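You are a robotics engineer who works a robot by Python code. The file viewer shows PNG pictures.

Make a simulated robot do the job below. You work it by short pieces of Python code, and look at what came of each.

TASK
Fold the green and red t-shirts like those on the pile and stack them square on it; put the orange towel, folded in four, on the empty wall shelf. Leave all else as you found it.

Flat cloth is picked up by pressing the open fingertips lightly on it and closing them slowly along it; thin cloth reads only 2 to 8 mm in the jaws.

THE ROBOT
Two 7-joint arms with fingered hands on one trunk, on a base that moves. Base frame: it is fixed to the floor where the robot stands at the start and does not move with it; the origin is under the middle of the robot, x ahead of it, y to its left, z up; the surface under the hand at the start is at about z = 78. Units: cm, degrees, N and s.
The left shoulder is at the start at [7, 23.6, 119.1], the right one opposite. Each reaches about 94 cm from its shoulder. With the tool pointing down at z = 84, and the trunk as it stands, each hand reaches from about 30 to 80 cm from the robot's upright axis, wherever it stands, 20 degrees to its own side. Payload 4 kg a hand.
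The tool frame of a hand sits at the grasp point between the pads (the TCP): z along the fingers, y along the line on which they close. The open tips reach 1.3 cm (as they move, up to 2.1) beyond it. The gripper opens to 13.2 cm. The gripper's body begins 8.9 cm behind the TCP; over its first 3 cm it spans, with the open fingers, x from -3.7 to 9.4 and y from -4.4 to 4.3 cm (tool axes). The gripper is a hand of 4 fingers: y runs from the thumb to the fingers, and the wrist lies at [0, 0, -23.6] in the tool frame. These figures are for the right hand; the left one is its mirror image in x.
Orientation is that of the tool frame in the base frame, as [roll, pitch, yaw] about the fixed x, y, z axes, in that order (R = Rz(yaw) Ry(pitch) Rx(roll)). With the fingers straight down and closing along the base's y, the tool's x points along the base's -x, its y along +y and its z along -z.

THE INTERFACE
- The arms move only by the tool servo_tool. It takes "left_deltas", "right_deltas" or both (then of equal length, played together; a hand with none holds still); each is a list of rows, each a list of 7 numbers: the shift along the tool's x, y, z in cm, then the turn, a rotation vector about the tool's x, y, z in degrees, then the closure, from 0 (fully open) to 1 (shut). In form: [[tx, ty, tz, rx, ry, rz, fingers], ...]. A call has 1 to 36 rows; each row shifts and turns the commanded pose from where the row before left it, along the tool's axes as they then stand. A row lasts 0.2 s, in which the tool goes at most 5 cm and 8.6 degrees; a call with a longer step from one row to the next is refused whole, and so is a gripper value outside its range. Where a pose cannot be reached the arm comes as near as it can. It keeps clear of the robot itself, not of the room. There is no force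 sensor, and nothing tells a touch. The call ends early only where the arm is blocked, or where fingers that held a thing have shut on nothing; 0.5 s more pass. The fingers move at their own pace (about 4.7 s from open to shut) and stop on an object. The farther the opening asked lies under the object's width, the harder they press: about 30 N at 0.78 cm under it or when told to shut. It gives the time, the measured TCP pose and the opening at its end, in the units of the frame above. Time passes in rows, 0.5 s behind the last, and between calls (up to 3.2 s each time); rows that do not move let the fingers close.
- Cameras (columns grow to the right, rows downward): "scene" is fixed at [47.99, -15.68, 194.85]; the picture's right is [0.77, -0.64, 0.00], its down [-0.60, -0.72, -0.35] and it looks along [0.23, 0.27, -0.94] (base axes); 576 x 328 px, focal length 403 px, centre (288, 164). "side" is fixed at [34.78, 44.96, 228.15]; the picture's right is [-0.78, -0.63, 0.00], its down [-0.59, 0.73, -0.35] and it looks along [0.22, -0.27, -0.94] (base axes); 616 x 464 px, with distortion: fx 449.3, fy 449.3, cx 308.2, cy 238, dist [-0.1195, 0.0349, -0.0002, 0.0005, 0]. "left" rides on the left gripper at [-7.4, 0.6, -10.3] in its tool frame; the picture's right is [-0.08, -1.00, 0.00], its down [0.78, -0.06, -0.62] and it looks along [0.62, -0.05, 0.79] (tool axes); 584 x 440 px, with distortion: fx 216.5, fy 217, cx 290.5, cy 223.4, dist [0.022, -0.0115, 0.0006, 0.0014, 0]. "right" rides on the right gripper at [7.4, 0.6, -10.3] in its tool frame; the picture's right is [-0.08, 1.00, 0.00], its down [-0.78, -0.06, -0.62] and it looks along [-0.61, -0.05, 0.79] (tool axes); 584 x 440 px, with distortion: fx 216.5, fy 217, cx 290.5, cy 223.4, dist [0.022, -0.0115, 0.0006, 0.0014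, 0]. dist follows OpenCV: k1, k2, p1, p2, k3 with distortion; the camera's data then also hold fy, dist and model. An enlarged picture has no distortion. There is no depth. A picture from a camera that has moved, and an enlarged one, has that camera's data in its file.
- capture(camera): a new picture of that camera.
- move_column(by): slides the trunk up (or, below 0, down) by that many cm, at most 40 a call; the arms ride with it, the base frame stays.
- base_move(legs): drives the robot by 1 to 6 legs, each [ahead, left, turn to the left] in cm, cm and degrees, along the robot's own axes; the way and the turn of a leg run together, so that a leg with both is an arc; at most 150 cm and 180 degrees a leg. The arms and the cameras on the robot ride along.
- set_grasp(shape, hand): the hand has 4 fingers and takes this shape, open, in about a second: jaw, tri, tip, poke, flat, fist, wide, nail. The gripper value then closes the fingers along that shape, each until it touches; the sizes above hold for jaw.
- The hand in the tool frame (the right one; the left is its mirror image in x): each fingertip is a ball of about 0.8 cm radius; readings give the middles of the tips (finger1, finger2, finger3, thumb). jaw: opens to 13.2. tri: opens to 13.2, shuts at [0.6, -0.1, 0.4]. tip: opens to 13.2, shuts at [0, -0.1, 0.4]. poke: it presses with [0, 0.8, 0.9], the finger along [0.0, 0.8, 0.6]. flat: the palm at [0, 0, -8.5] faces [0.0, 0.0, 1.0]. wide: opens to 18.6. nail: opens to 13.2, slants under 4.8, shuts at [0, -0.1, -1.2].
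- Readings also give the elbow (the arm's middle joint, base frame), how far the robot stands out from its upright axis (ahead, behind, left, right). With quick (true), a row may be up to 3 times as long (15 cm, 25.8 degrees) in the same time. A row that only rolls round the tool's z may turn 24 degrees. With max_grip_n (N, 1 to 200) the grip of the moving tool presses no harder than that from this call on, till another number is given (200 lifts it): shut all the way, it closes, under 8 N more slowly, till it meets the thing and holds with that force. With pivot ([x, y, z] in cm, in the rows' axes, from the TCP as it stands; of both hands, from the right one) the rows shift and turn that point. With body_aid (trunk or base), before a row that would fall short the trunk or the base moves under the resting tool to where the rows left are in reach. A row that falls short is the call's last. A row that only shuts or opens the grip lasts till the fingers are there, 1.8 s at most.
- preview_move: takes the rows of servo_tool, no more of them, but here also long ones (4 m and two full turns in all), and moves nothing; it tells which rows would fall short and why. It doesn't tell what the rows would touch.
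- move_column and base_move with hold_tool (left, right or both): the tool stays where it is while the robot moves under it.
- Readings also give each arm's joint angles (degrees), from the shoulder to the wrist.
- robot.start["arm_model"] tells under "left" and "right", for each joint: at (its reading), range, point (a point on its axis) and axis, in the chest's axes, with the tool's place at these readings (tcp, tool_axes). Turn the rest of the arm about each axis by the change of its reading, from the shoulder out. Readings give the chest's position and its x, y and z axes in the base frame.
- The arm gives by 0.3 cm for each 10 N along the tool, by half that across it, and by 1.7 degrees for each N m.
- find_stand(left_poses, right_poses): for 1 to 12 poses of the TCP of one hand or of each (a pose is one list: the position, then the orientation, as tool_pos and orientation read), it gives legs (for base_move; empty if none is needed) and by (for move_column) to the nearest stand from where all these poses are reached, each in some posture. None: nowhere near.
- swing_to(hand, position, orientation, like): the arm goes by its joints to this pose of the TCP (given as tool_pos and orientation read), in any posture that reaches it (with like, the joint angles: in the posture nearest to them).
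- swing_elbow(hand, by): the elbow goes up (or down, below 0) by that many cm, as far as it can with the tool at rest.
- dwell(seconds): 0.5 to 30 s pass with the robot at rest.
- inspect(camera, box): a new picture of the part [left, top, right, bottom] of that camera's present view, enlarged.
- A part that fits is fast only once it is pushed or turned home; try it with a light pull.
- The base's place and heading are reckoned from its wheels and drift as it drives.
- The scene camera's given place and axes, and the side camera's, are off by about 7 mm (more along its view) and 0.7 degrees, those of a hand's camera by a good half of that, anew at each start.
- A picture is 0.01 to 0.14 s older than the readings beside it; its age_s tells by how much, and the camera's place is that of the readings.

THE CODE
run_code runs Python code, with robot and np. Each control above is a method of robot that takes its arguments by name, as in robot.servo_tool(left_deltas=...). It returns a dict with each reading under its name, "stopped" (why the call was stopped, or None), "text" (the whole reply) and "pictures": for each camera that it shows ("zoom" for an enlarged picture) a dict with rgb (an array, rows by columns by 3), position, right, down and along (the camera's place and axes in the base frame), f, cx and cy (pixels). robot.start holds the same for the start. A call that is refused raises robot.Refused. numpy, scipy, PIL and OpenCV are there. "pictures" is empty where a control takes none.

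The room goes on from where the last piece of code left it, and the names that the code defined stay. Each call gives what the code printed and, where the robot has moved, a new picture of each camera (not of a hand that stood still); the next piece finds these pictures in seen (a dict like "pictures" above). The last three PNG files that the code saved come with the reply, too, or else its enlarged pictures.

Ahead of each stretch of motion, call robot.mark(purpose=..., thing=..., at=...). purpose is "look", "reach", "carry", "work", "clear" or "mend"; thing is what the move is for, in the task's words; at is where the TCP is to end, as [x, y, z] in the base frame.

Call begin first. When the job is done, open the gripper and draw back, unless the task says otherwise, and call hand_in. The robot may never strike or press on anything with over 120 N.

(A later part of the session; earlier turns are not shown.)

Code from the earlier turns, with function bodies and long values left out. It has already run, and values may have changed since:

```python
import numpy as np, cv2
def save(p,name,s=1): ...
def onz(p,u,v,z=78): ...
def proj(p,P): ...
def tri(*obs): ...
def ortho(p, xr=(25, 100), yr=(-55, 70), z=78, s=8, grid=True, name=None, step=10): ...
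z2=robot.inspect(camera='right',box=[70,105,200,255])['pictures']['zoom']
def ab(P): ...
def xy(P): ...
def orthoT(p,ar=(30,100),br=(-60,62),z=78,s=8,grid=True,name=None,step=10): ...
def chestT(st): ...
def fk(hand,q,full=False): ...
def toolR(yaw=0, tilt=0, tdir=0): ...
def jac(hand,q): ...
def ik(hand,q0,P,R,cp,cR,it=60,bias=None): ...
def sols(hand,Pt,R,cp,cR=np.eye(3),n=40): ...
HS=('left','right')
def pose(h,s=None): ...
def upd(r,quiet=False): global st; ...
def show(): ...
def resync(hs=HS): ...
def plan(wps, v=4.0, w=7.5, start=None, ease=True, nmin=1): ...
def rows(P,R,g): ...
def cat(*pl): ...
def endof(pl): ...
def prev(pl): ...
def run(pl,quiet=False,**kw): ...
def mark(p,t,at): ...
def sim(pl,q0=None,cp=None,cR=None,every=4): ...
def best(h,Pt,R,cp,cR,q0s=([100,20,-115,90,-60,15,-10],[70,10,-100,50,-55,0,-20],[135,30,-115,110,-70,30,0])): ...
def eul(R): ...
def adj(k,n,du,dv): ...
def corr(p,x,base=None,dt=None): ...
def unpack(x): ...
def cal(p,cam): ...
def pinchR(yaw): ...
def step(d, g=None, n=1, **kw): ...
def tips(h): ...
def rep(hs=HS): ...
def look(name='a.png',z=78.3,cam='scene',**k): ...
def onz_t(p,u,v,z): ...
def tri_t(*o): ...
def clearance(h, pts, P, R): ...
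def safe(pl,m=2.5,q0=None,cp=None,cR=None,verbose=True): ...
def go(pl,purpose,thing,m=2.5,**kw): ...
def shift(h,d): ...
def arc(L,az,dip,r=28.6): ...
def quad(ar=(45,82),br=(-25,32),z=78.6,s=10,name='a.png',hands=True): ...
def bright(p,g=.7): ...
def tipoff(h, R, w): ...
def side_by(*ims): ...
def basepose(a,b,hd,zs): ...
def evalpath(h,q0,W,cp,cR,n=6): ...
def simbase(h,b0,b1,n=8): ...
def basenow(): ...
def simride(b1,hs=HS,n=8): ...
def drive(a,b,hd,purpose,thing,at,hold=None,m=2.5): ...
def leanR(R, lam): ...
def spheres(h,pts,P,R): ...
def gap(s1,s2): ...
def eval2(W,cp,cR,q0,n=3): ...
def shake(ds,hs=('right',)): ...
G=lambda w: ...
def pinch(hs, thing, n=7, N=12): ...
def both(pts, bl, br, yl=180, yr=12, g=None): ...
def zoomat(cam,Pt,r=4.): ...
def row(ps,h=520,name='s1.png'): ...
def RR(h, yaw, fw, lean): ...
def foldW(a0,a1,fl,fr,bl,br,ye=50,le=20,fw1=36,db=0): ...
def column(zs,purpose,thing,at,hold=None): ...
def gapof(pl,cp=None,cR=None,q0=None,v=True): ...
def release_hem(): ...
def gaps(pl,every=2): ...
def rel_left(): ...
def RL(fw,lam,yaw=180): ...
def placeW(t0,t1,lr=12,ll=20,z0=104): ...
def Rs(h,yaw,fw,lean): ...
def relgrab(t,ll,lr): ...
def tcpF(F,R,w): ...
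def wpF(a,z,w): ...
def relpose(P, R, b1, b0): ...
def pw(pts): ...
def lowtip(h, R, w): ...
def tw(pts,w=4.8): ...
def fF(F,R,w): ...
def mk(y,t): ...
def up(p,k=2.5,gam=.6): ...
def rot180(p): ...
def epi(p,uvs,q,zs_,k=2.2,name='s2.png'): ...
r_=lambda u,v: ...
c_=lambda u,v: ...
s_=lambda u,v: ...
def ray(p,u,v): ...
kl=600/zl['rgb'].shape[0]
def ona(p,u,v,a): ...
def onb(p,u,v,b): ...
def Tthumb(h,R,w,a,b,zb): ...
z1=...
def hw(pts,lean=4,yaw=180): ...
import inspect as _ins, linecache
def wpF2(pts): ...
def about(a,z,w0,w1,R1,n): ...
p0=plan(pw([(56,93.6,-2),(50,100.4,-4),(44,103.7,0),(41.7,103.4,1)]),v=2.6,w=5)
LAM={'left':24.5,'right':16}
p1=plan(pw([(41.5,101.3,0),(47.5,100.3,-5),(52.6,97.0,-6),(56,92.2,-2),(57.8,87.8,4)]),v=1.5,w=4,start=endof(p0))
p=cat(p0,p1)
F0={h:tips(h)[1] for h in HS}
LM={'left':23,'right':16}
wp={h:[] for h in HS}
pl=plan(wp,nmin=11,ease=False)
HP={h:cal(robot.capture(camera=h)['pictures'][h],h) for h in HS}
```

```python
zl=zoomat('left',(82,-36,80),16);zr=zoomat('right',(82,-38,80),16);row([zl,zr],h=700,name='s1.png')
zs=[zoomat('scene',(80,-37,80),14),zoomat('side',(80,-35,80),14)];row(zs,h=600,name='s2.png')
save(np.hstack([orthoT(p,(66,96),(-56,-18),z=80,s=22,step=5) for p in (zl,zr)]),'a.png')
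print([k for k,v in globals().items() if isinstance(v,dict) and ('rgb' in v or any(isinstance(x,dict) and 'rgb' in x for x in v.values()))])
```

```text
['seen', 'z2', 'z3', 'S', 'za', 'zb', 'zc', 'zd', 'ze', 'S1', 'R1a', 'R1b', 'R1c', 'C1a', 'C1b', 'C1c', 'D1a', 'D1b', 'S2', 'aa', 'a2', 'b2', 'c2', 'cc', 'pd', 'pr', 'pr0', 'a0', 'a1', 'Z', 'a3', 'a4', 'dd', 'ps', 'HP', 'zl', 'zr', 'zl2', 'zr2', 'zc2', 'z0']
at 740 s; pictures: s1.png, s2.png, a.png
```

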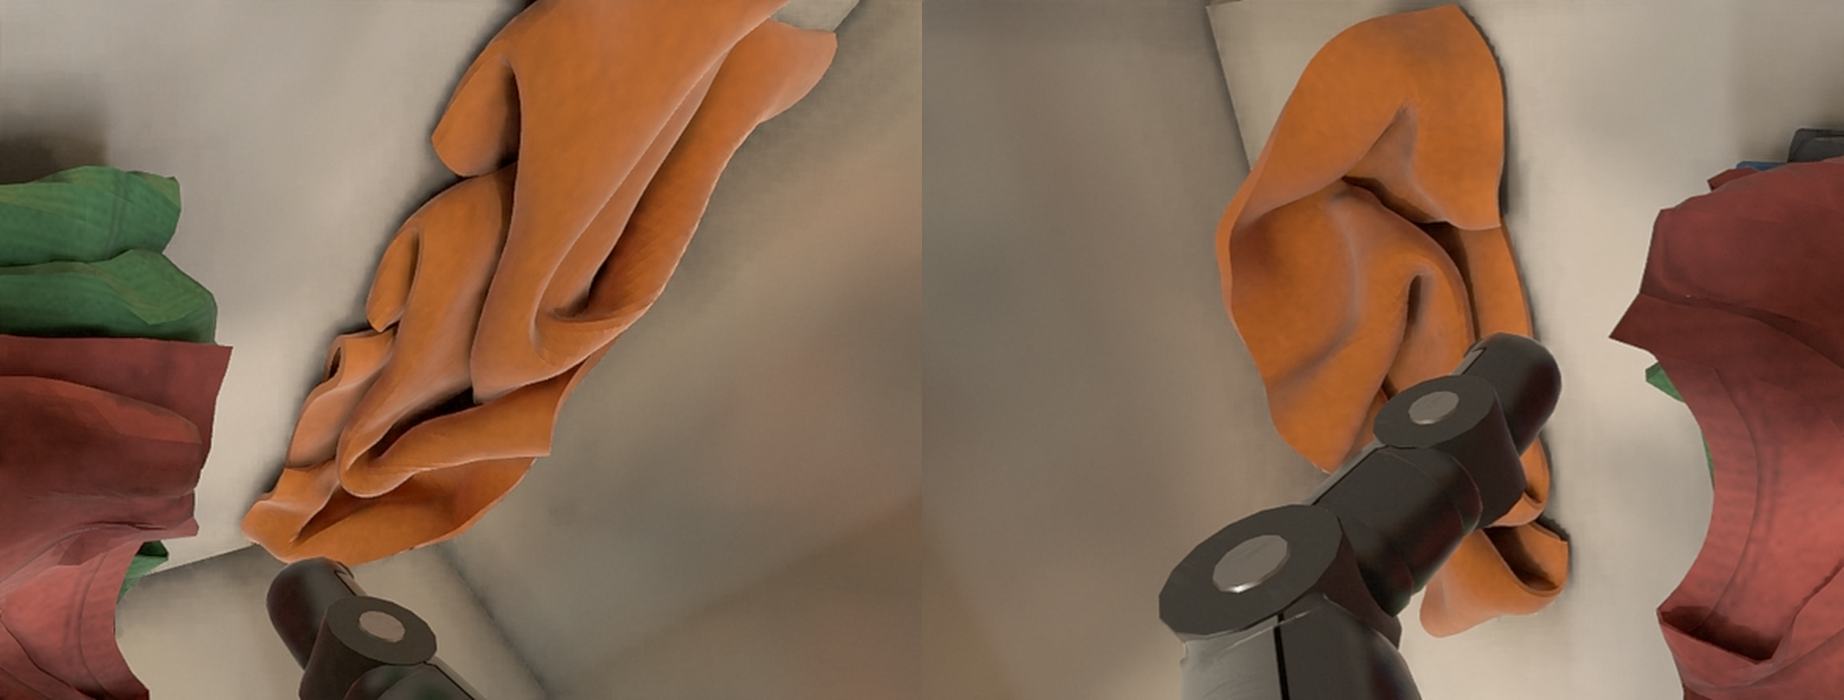

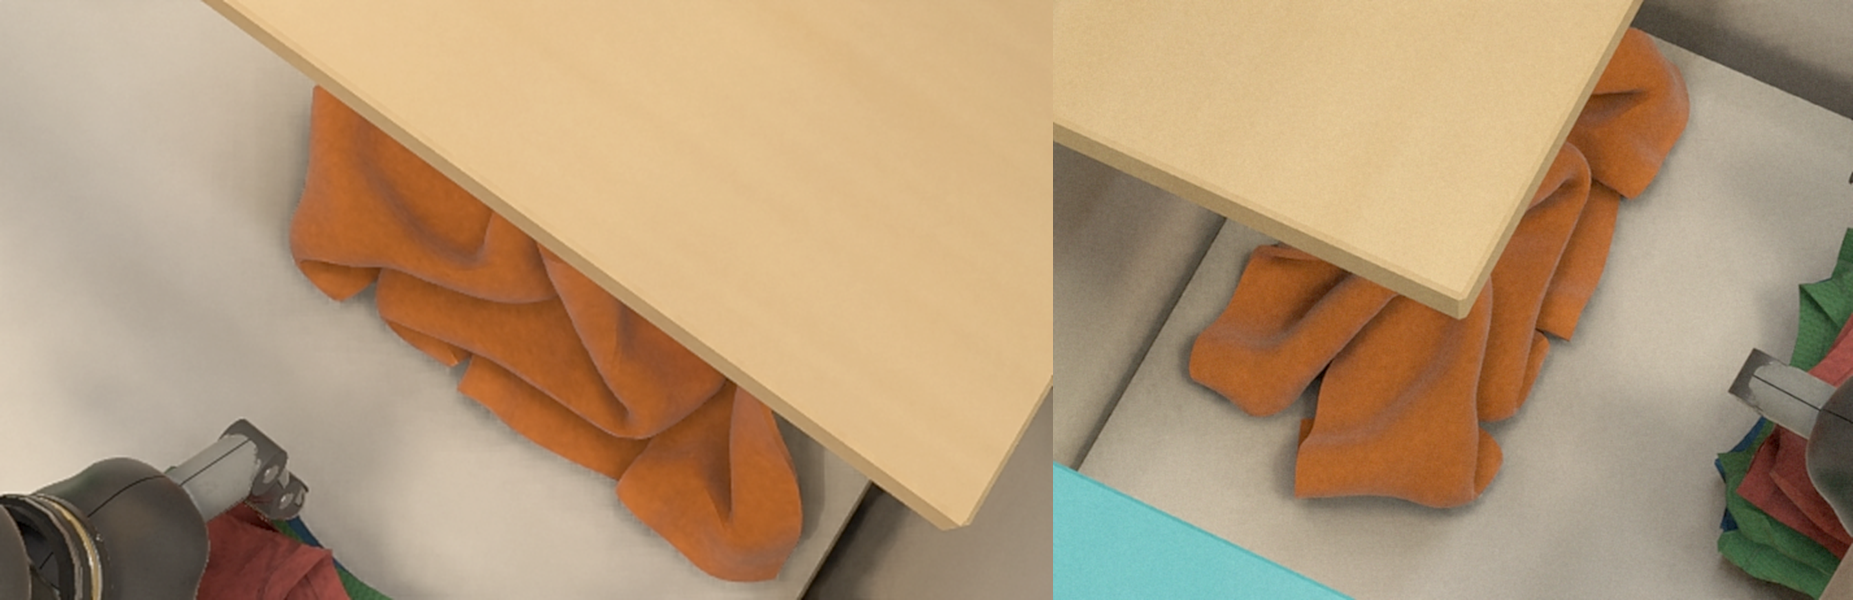

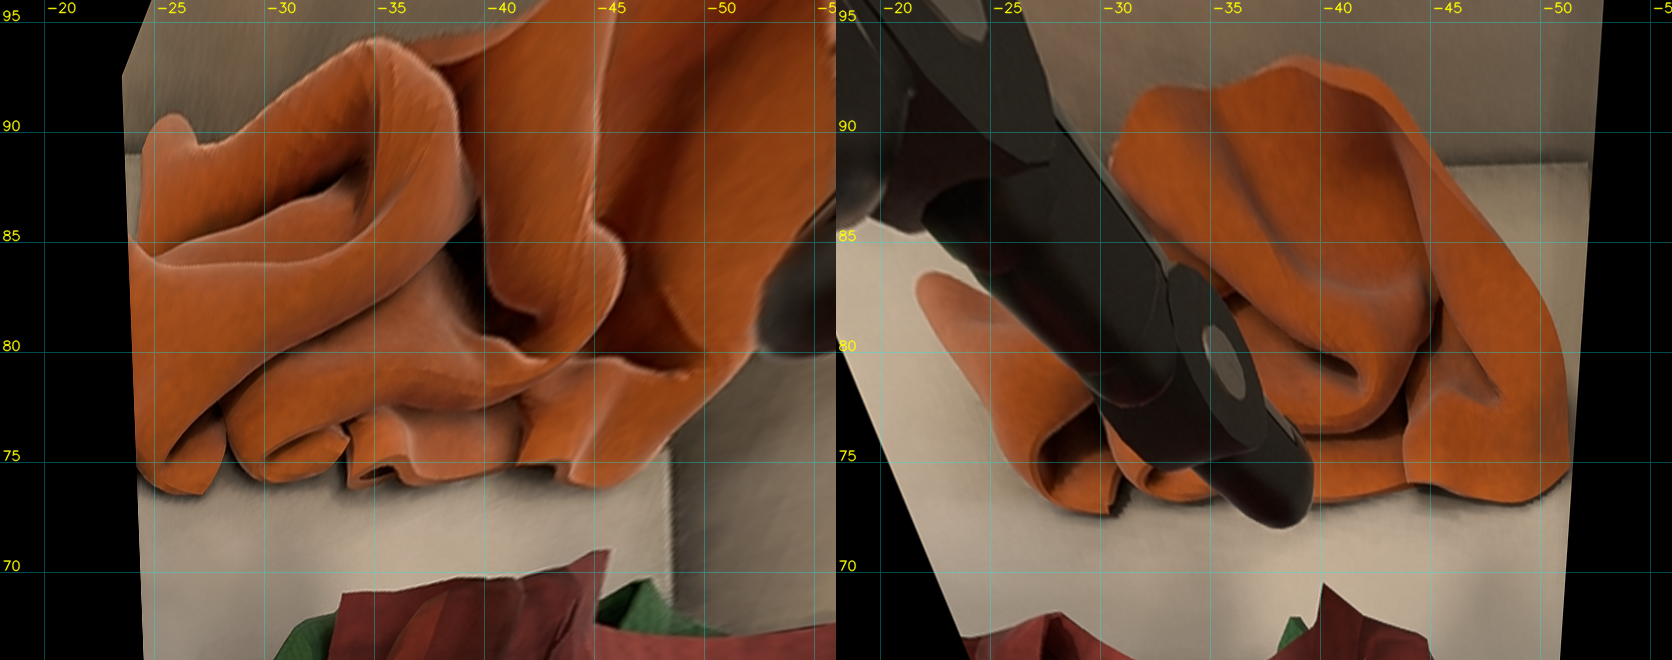

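```python
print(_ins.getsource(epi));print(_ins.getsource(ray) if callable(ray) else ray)
kl=zl['rgb'].shape[0]/700
for z in (81,82,83,84,85,86,87):
    X=onz_t(zl,551*kl,456*kl,z);print(z,X.round(1),(proj(zr,xy(X))*700/zr['rgb'].shape[0]+[922,0]).round(0),(proj(zs[0],xy(X))*600/zs[0]['rgb'].shape[0]).round(0),(proj(zs[1],xy(X))*600/zs[1]['rgb'].shape[0]+[1053,0]).round(0))
z1=zoomat('left',(82,-38,83),8);z2=zoomat('right',(84,-38,83),9);row([z1,z2],h=700,name='s1.png')
```

```text
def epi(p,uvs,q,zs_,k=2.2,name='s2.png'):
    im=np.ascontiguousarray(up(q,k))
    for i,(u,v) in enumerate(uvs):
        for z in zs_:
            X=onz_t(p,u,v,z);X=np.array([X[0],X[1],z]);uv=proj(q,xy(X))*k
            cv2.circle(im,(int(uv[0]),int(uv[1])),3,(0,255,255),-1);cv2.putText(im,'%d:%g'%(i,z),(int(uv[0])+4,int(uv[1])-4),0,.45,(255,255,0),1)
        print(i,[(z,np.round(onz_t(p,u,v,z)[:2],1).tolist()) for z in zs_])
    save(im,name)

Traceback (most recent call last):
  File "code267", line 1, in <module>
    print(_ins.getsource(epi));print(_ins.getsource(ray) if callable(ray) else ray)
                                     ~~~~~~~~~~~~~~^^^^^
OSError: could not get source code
at 740 s; pictures: none, as the robot has not moved
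```

```python
kl=zl['rgb'].shape[0]/700
for z in (81,82,83,84,85,86,87):
    X=onz_t(zl,551*kl,456*kl,z);print(z,X.round(1),(proj(zr,xy(X))*700/zr['rgb'].shape[0]+[922,0]).round(0),(proj(zs[0],xy(X))*600/zs[0]['rgb'].shape[0]).round(0),(proj(zs[1],xy(X))*600/zs[1]['rgb'].shape[0]+[1053,0]).round(0))
z1=zoomat('left',(82,-38,83),8);z2=zoomat('right',(84,-38,83),9);row([z1,z2],h=700,name='s1.png')
```

```text
81 [ 97.6 -45.5  81. ] [1113.  171.] [886. 116.] [1235.  -24.]
82 [ 94.7 -43.7  82. ] [1135.  213.] [831. 135.] [1269.   16.]
83 [ 91.9 -42.   83. ] [1158.  259.] [774. 154.] [1304.   56.]
84 [ 89.  -40.2  84. ] [1183.  308.] [716. 174.] [1340.   98.]
85 [ 86.1 -38.4  85. ] [1211.  362.] [657. 195.] [1376.  140.]
86 [ 83.2 -36.6  86. ] [1241.  421.] [596. 216.] [1414.  184.]
87 [ 80.3 -34.9  87. ] [1274.  486.] [533. 237.] [1452.  228.]
at 740 s; pictures: s1.png
```

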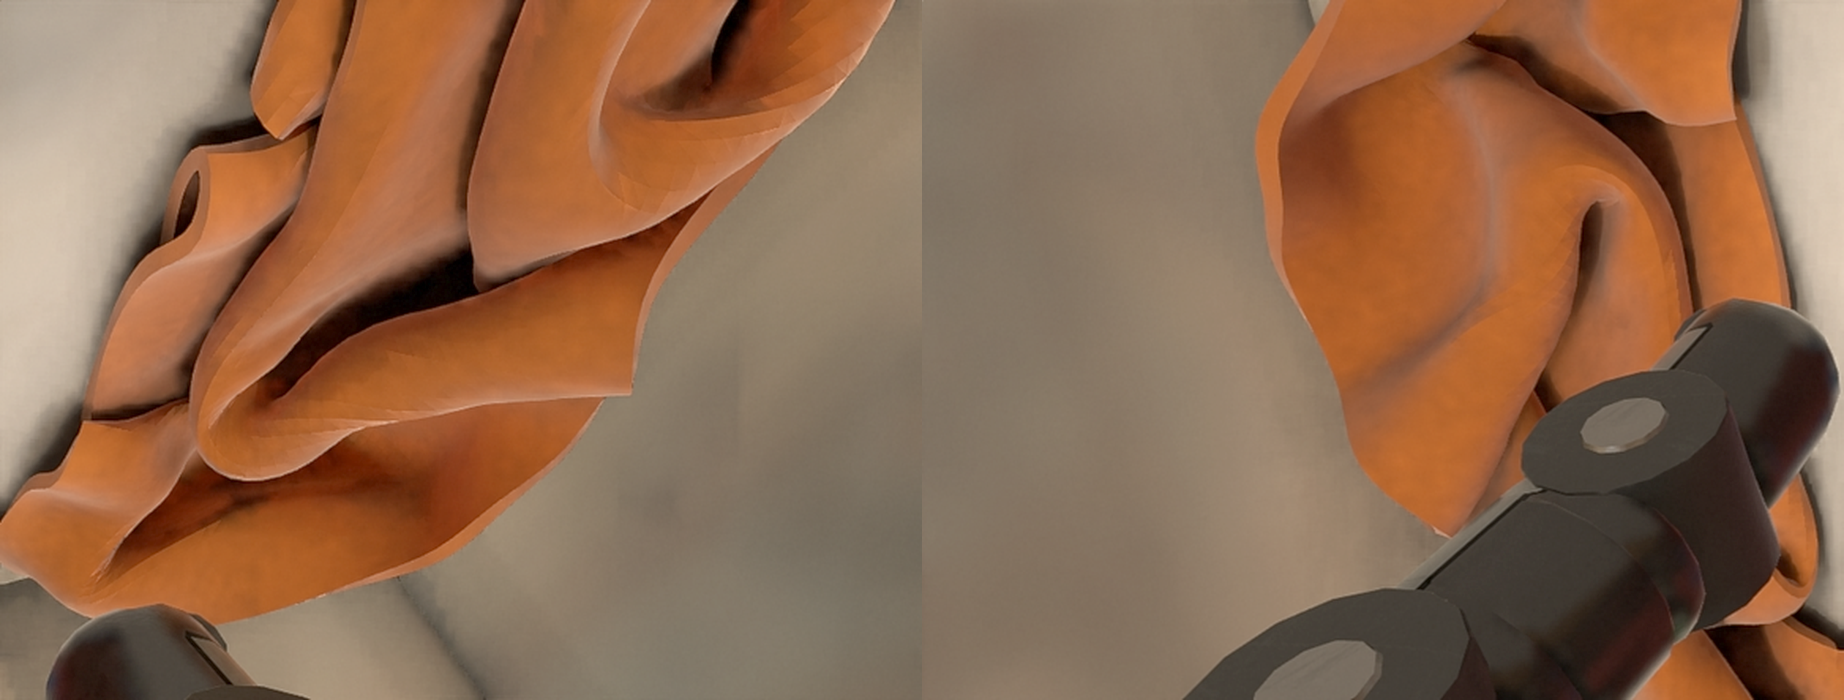

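```python
pl=plan({'left':[((60.5,-29.5,94),RL(27,23),None),((64,-17,97),toolR(165,38,-35),G(5))],
         'right':[((58.8,-42.5,94),RL(26,16),None),((52,-39,101),RL(30,14),G(5))]},v=2.8,w=5)
gapof(pl);r=go(pl,'reach','orange towel')
zl=zoomat('left',(82,-33,80),15);zr=zoomat('right',(82,-38,80),17);row([zl,zr],h=700,name='s1.png')
Z=quad(ar=(35,72),br=(-55,-15),z=86.5,s=16,hands=False)
```

```text
gap between arms 4.4 row 1
left least room 10.8 wallshelf row 7 ikerr 0.0 elbow b 8..20 end q [ 104.   26. -114.  102.  -56.  -28.   -2.] el [ 54.  20. 132.]
right least room 3.4 switch row 1 ikerr 0.0 elbow b -45..-40 end q [ 111.   34. -116.  102.  -57.  -15.  -54.] el [ 13. -45. 135.]
8 rows: every row is in reach
left P [ 63.92 -16.89  97.08] cmd [ 64. -17.  97.] z [ 0.5  -0.35 -0.79] y [-0.8   0.15 -0.58] w 4.99 q [ 105.   26. -115.  103.  -57.  -27.   -0.] el [ 54.  20. 133.]
right P [ 51.89 -38.87 101.07] cmd [ 52. -39. 101.] z [ 0.49 -0.23 -0.84] y [-0.87 -0.06 -0.49] w 4.99 q [ 111.   35. -115.  103.  -58.  -16.  -54.] el [ 12. -45. 135.]
t 743.2 chest [1.06, 8.89, 125.89] base [0.53, 9.4, -18.9] out [71.0, 29.0, 43.0, 49.0]
at 743 s; pictures: scene, right, left, side, s1.png, a.png
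```

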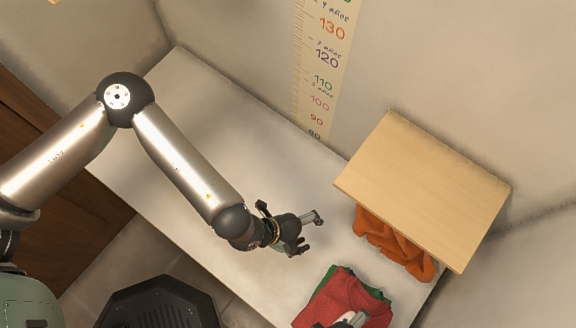

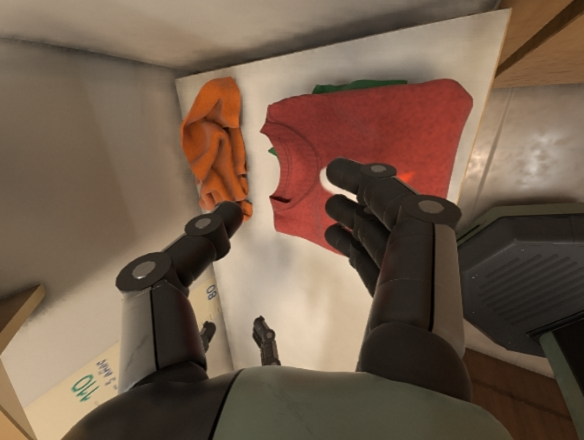

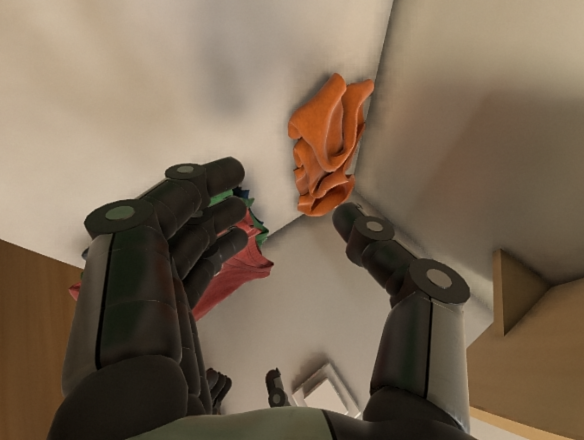

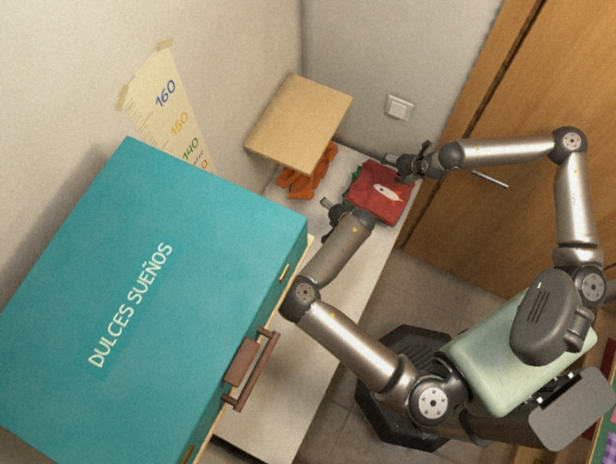

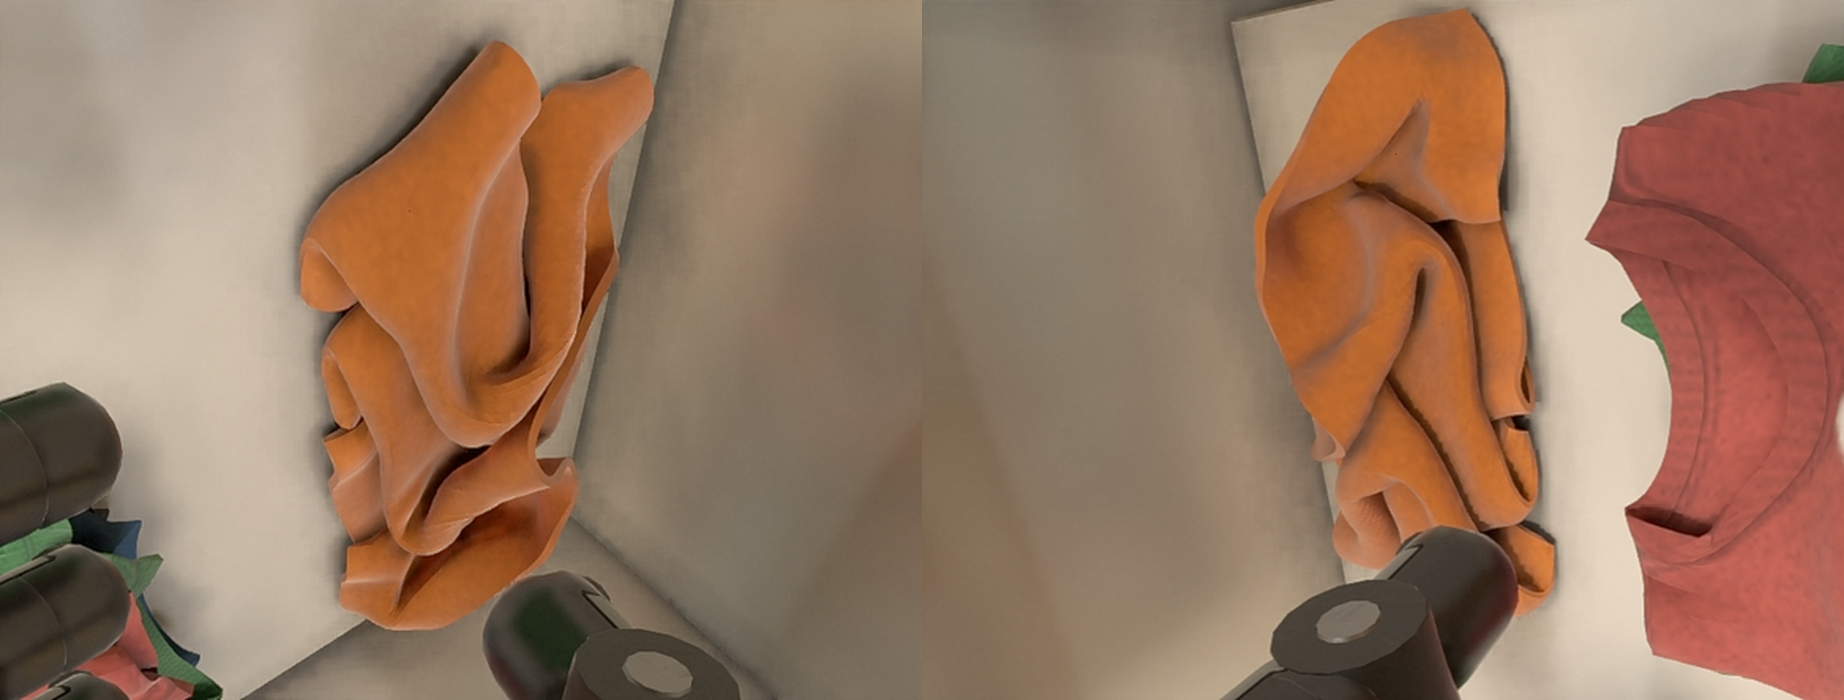

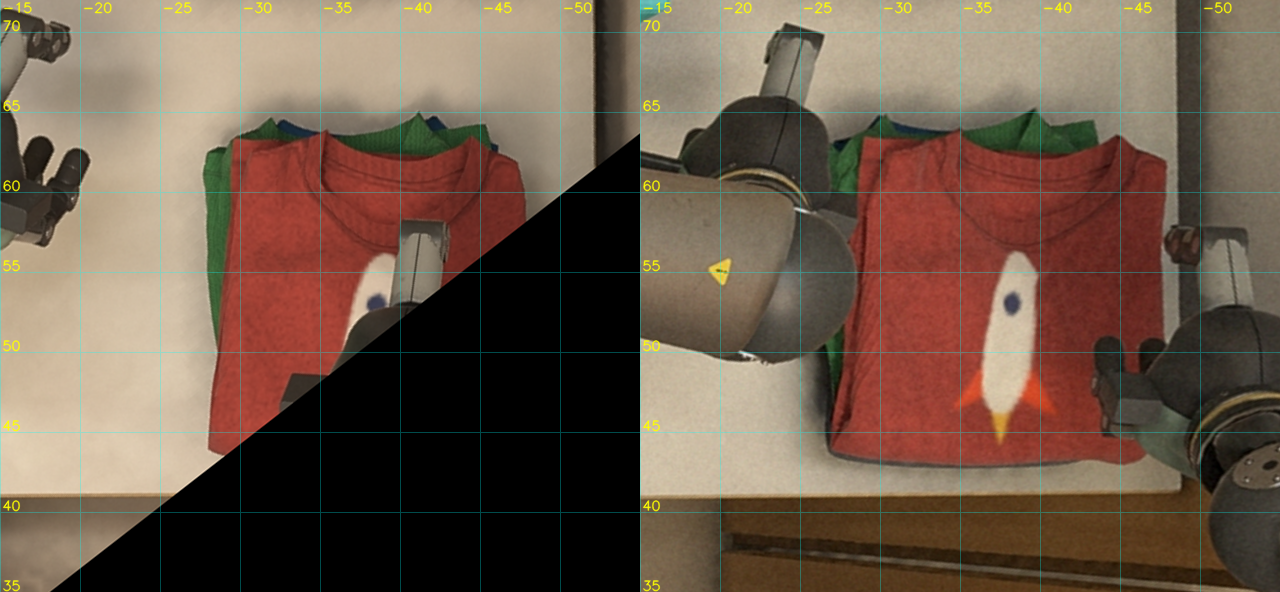

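```python
z1=zoomat('left',(77,-26,80),7);z2=zoomat('scene',(76,-26,80),7);z3=zoomat('side',(77,-26,80),7);z4=zoomat('right',(76,-29,80),7)
row([z1,z4],h=660,name='s1.png');row([z2,z3],h=600,name='s2.png')
save(np.hstack([orthoT(p,(68,88),(-36,-16),z=80,s=30,step=2) for p in (z1,z2,z3)]),'a.png')
```

```text
at 743 s; pictures: s1.png, s2.png, a.png
```

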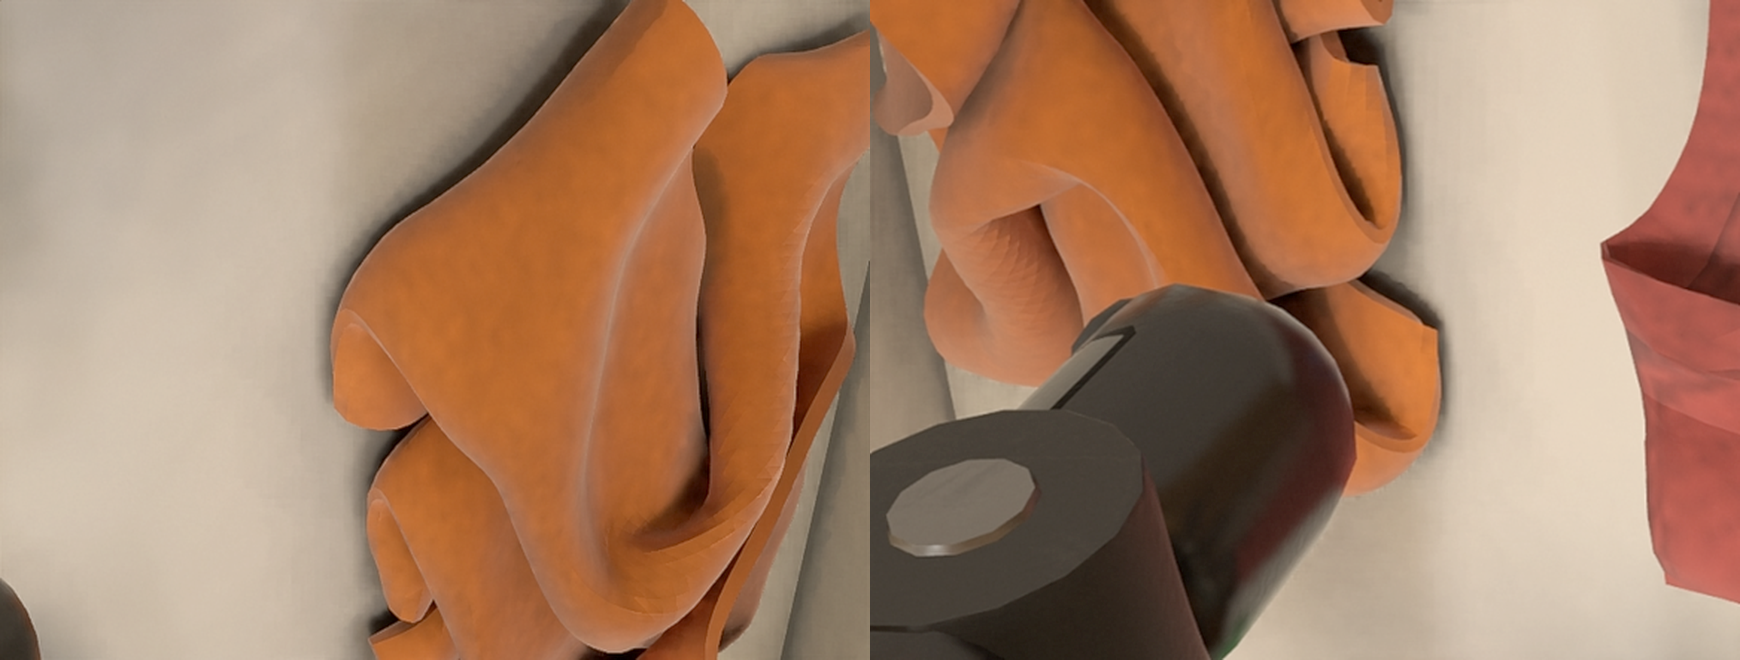

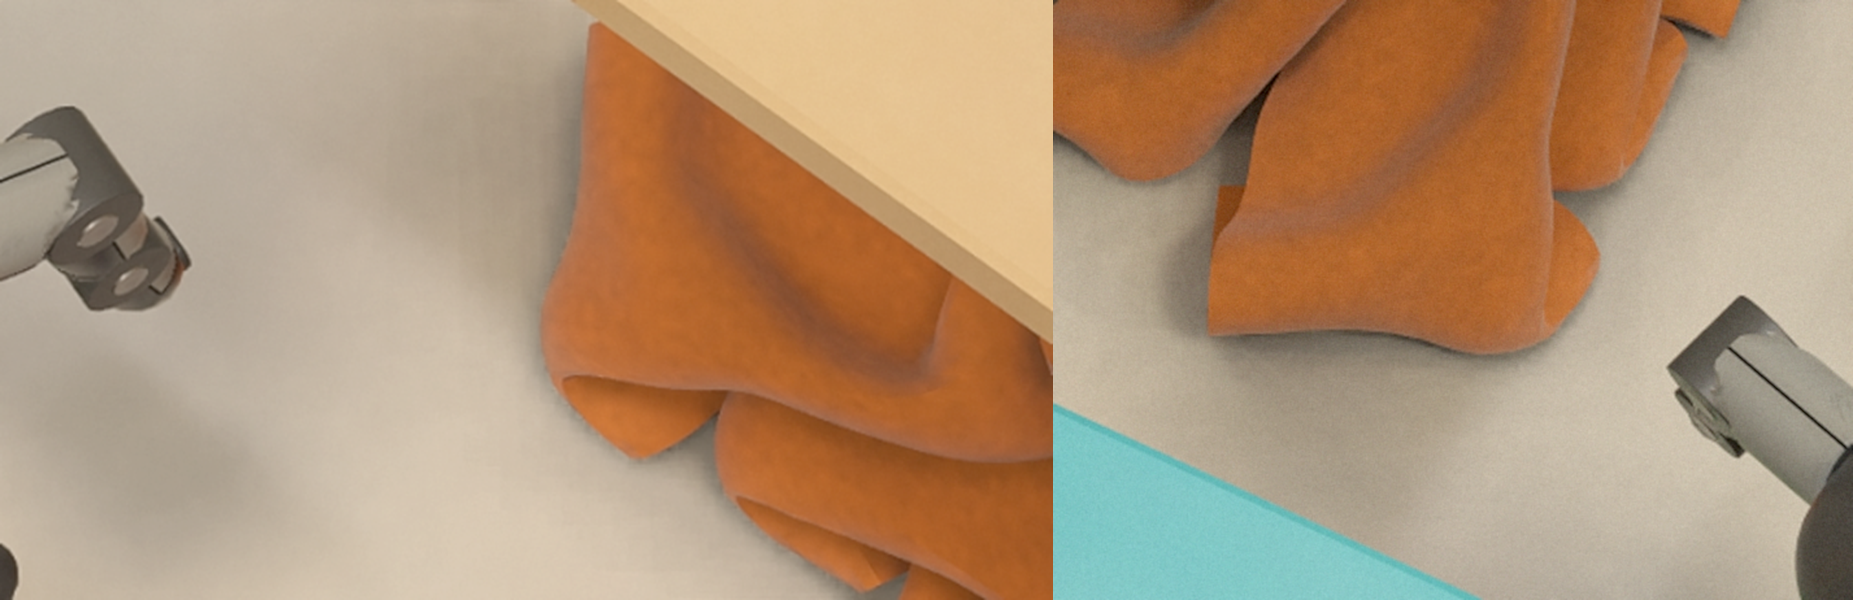

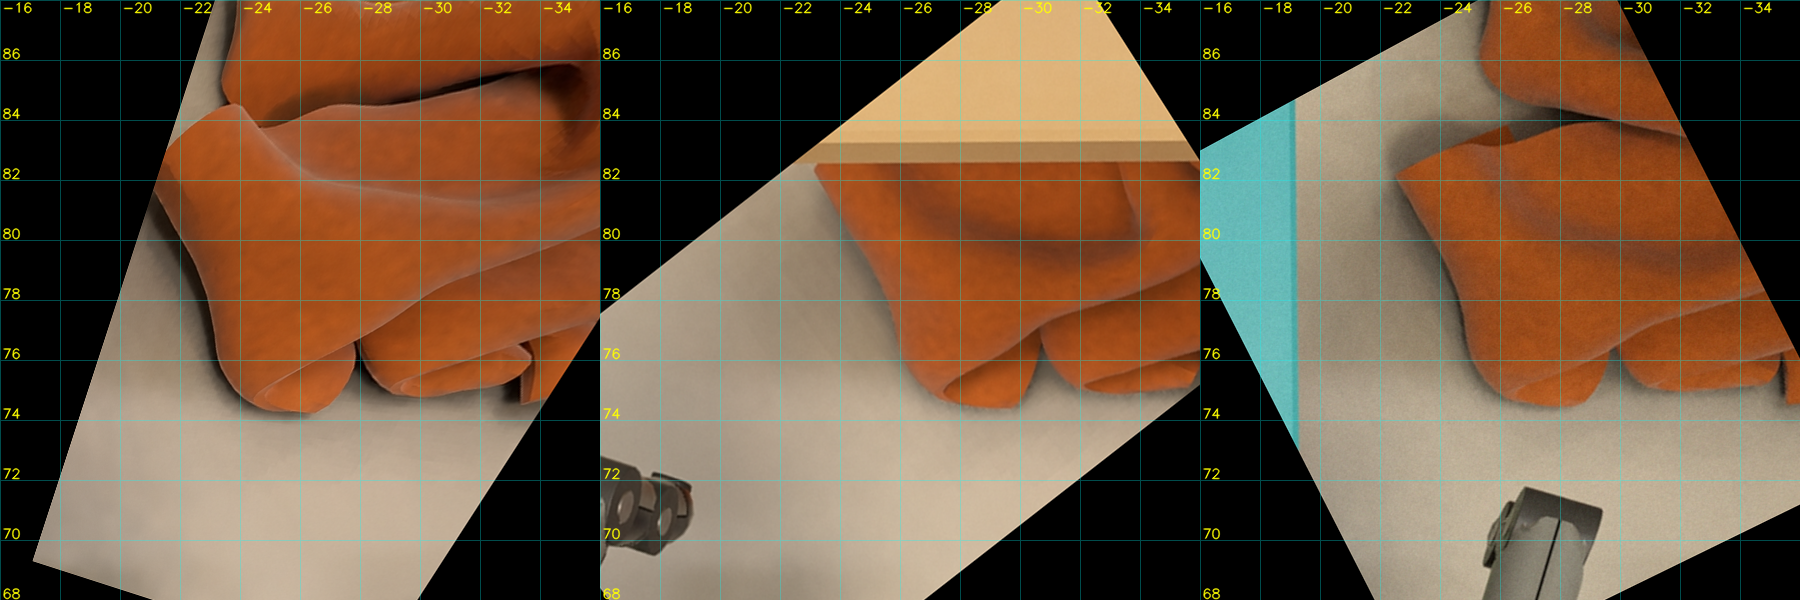

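```python
Rg=toolR(120,44,-55);out_=np.array([-.45,.89,0])
Fg=np.array([78.0,-23.0,79.2]);w=5.2
def tl(h,F,R,w,zb=None):
    P=tcpF(F,R,w)
    if zb is not None: P[2]=zb-lowtip(h,R,w)[2]
    return P
T0=tl('left',Fg+out_*2.2,Rg,w,78.9);T1=tl('left',Fg,Rg,w,78.4);T2=tl('left',Fg,Rg,.8,78.4);print(T0,T1,T2)
pl=plan({'left':[(T0+[-4,3.5,6],toolR(132,42,-50),G(w)),(T0,Rg,G(w))]},v=3,w=6)
px=plan({'left':[(T1,Rg,G(w)),(T2,Rg,G(.8))]},start=endof(pl));ok=safe(cat(pl,px)) and prev(cat(pl,px))
if ok: r=go(pl,'reach','orange towel')
HP={h:cal(robot.capture(camera=h)['pictures'][h],h) for h in HS}
row([HP['left'],zoomat('right',(78,-27,81),10)],h=660);print(tips('left').round(1))
row([zoomat('scene',(77,-24,80),8),zoomat('side',(77,-24,80),8)],h=600,name='s2.png')
```

```text
[ 77.96 -22.91  82.54] [ 78.95 -24.87  82.04] [ 78.2  -23.47  80.52]
left least room 3.8 table row 12 ikerr 0.0 elbow b 12..21 end q [  82.   14. -131.   52.  -10.   -1.  -66.] el [ 53.  13. 119.]
12 rows: every row is in reach
left least room 5.8 table row 9 ikerr 0.0 elbow b 15..21 end q [  86.   17. -131.   57.  -11.   -3.  -65.] el [ 53.  15. 121.]
9 rows: every row is in reach
left P [ 77.79 -22.79  82.62] cmd [ 77.96 -22.91  82.54] z [ 0.39 -0.57 -0.72] y [-0.34  0.64 -0.69] w 5.13 q [  84.   19. -124.   59.  -15.   -5.  -71.] el [ 54.  16. 121.]
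right P [ 51.88 -38.84 101.1 ] cmd [ 52. -39. 101.] z [ 0.49 -0.24 -0.84] y [-0.87 -0.06 -0.49] w 4.99 q [ 111.   35. -115.  103.  -58.  -16.  -54.] el [ 12. -45. 136.]
t 745.6 chest [1.08, 8.91, 125.91] base [0.53, 9.4, -18.9] out [85.0, 29.0, 41.0, 49.0]
[[ 78.8 -19.7  80.1]
 [ 76.8 -20.9  79.9]
 [ 74.9 -22.1  79.8]
 [ 79.2 -25.2  84.7]]
at 746 s; pictures: scene, left, side, s1.png, s2.png
```

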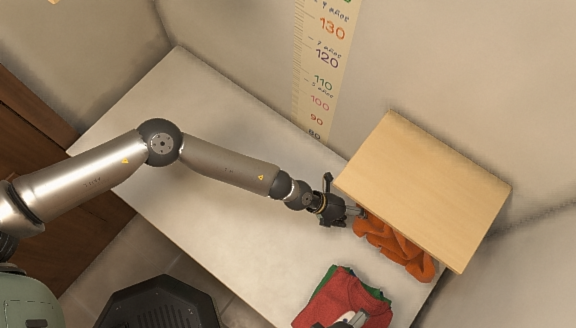

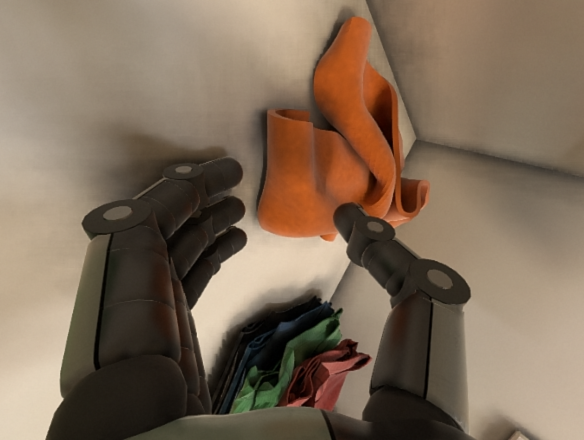

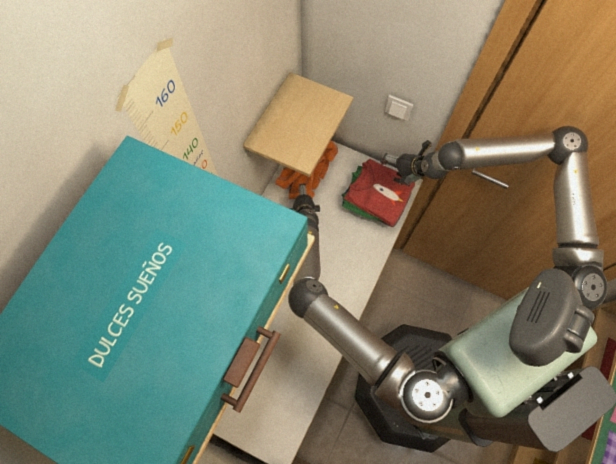

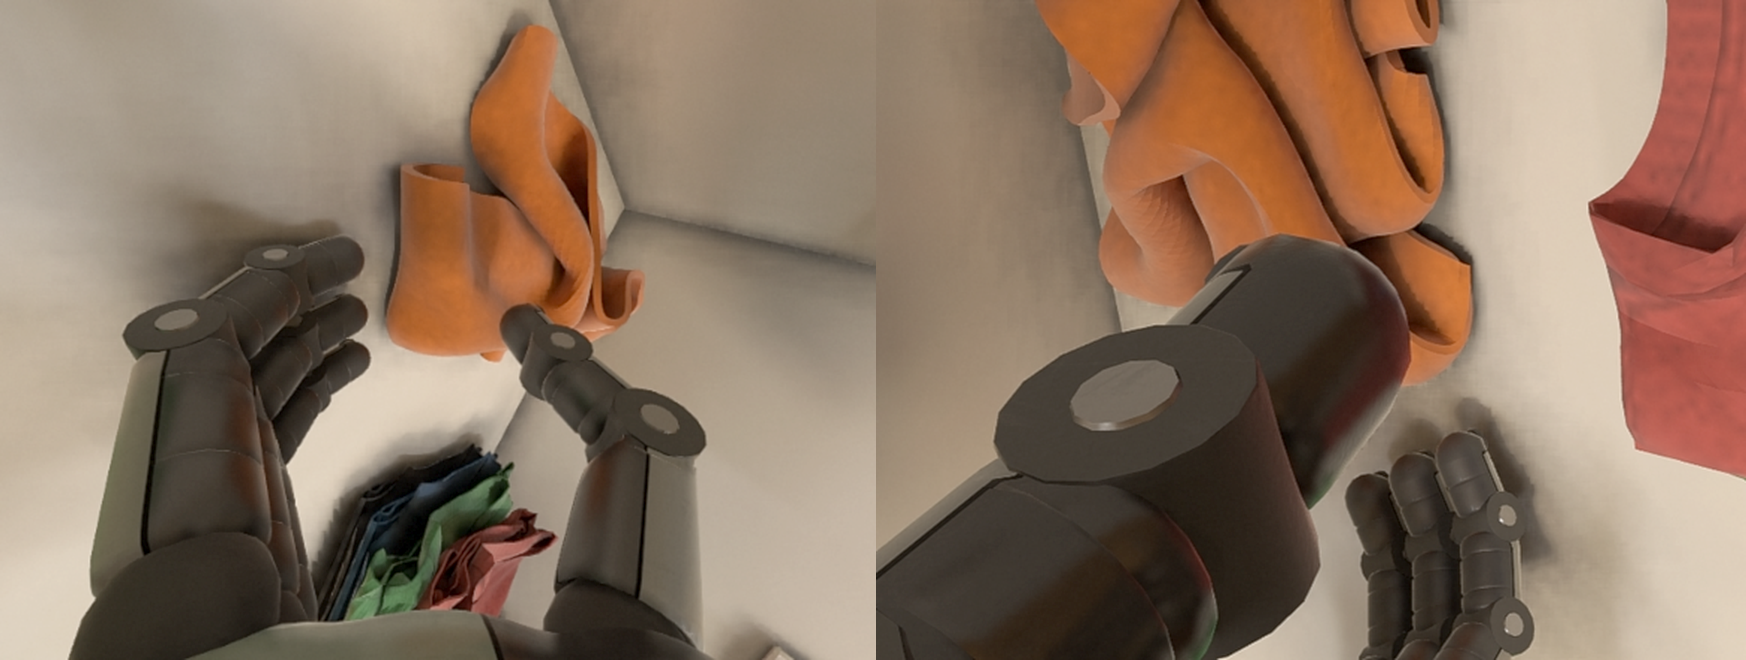

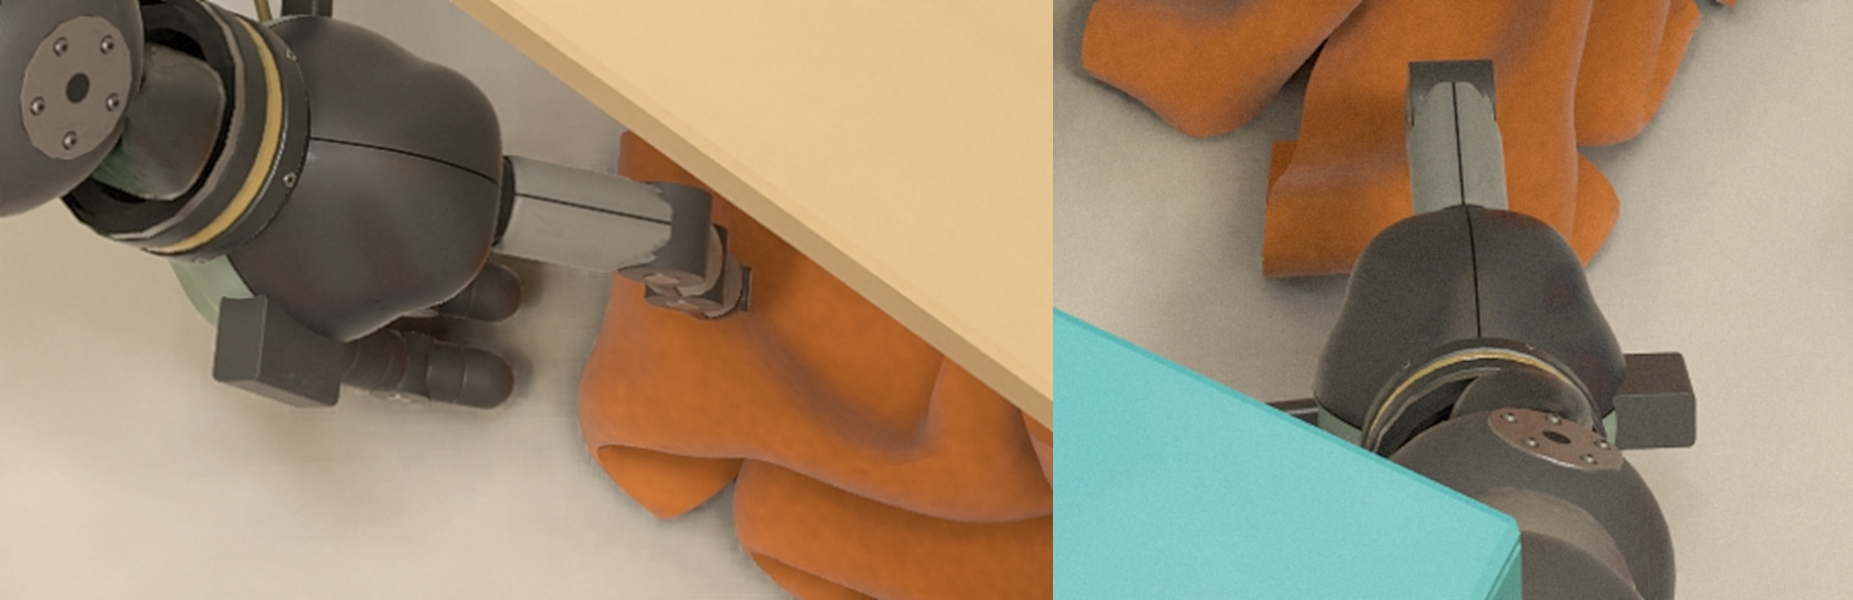

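```python
Fg=np.array([80.2,-22.2,79.2])
T1=tl('left',Fg,Rg,5.2,78.4);T2=tl('left',Fg,Rg,1.2,78.4)
p1=plan({'left':[(T1+out_*1.2+[0,0,.1],Rg,G(5.2)),(T1,Rg,G(5.0))]},v=1.2)
p2=plan({'left':[(T2,Rg,G(1.2))]},nmin=8,ease=False,start=endof(p1))
r=go(cat(p1,p2),'reach','orange towel',quiet=True,max_grip_n=14)
if r is not None:
    step({'left':[0,0,0]},g=1.0,n=1);step({'left':[0,0,0]},n=2);rep(['left'])
row([robot.capture(camera='left')['pictures']['left'],zoomat('left',(81,-24,80),6)],h=660);print(tips('left').round(1))
```

```text
left least room 3.9 table row 13 ikerr 0.0 elbow b 12..15 end q [  79.   15. -125.   45.  -12.    3.  -73.] el [ 52.  14. 118.]
13 rows: every row is in reach
left [ 80.35 -22.69  80.71] cmd [ 80.47 -22.79  80.65] ori [-136.3, 3.2, -136.7] w 0.62 tipz [0.33 0.58 0.29 0.11] chest 125.91
[[ 82.3 -21.4  80.3]
 [ 80.2 -22.2  79.4]
 [ 78.3 -23.7  80. ]
 [ 80.7 -23.2  81.1]]
at 750 s; pictures: scene, left, side, s1.png
```

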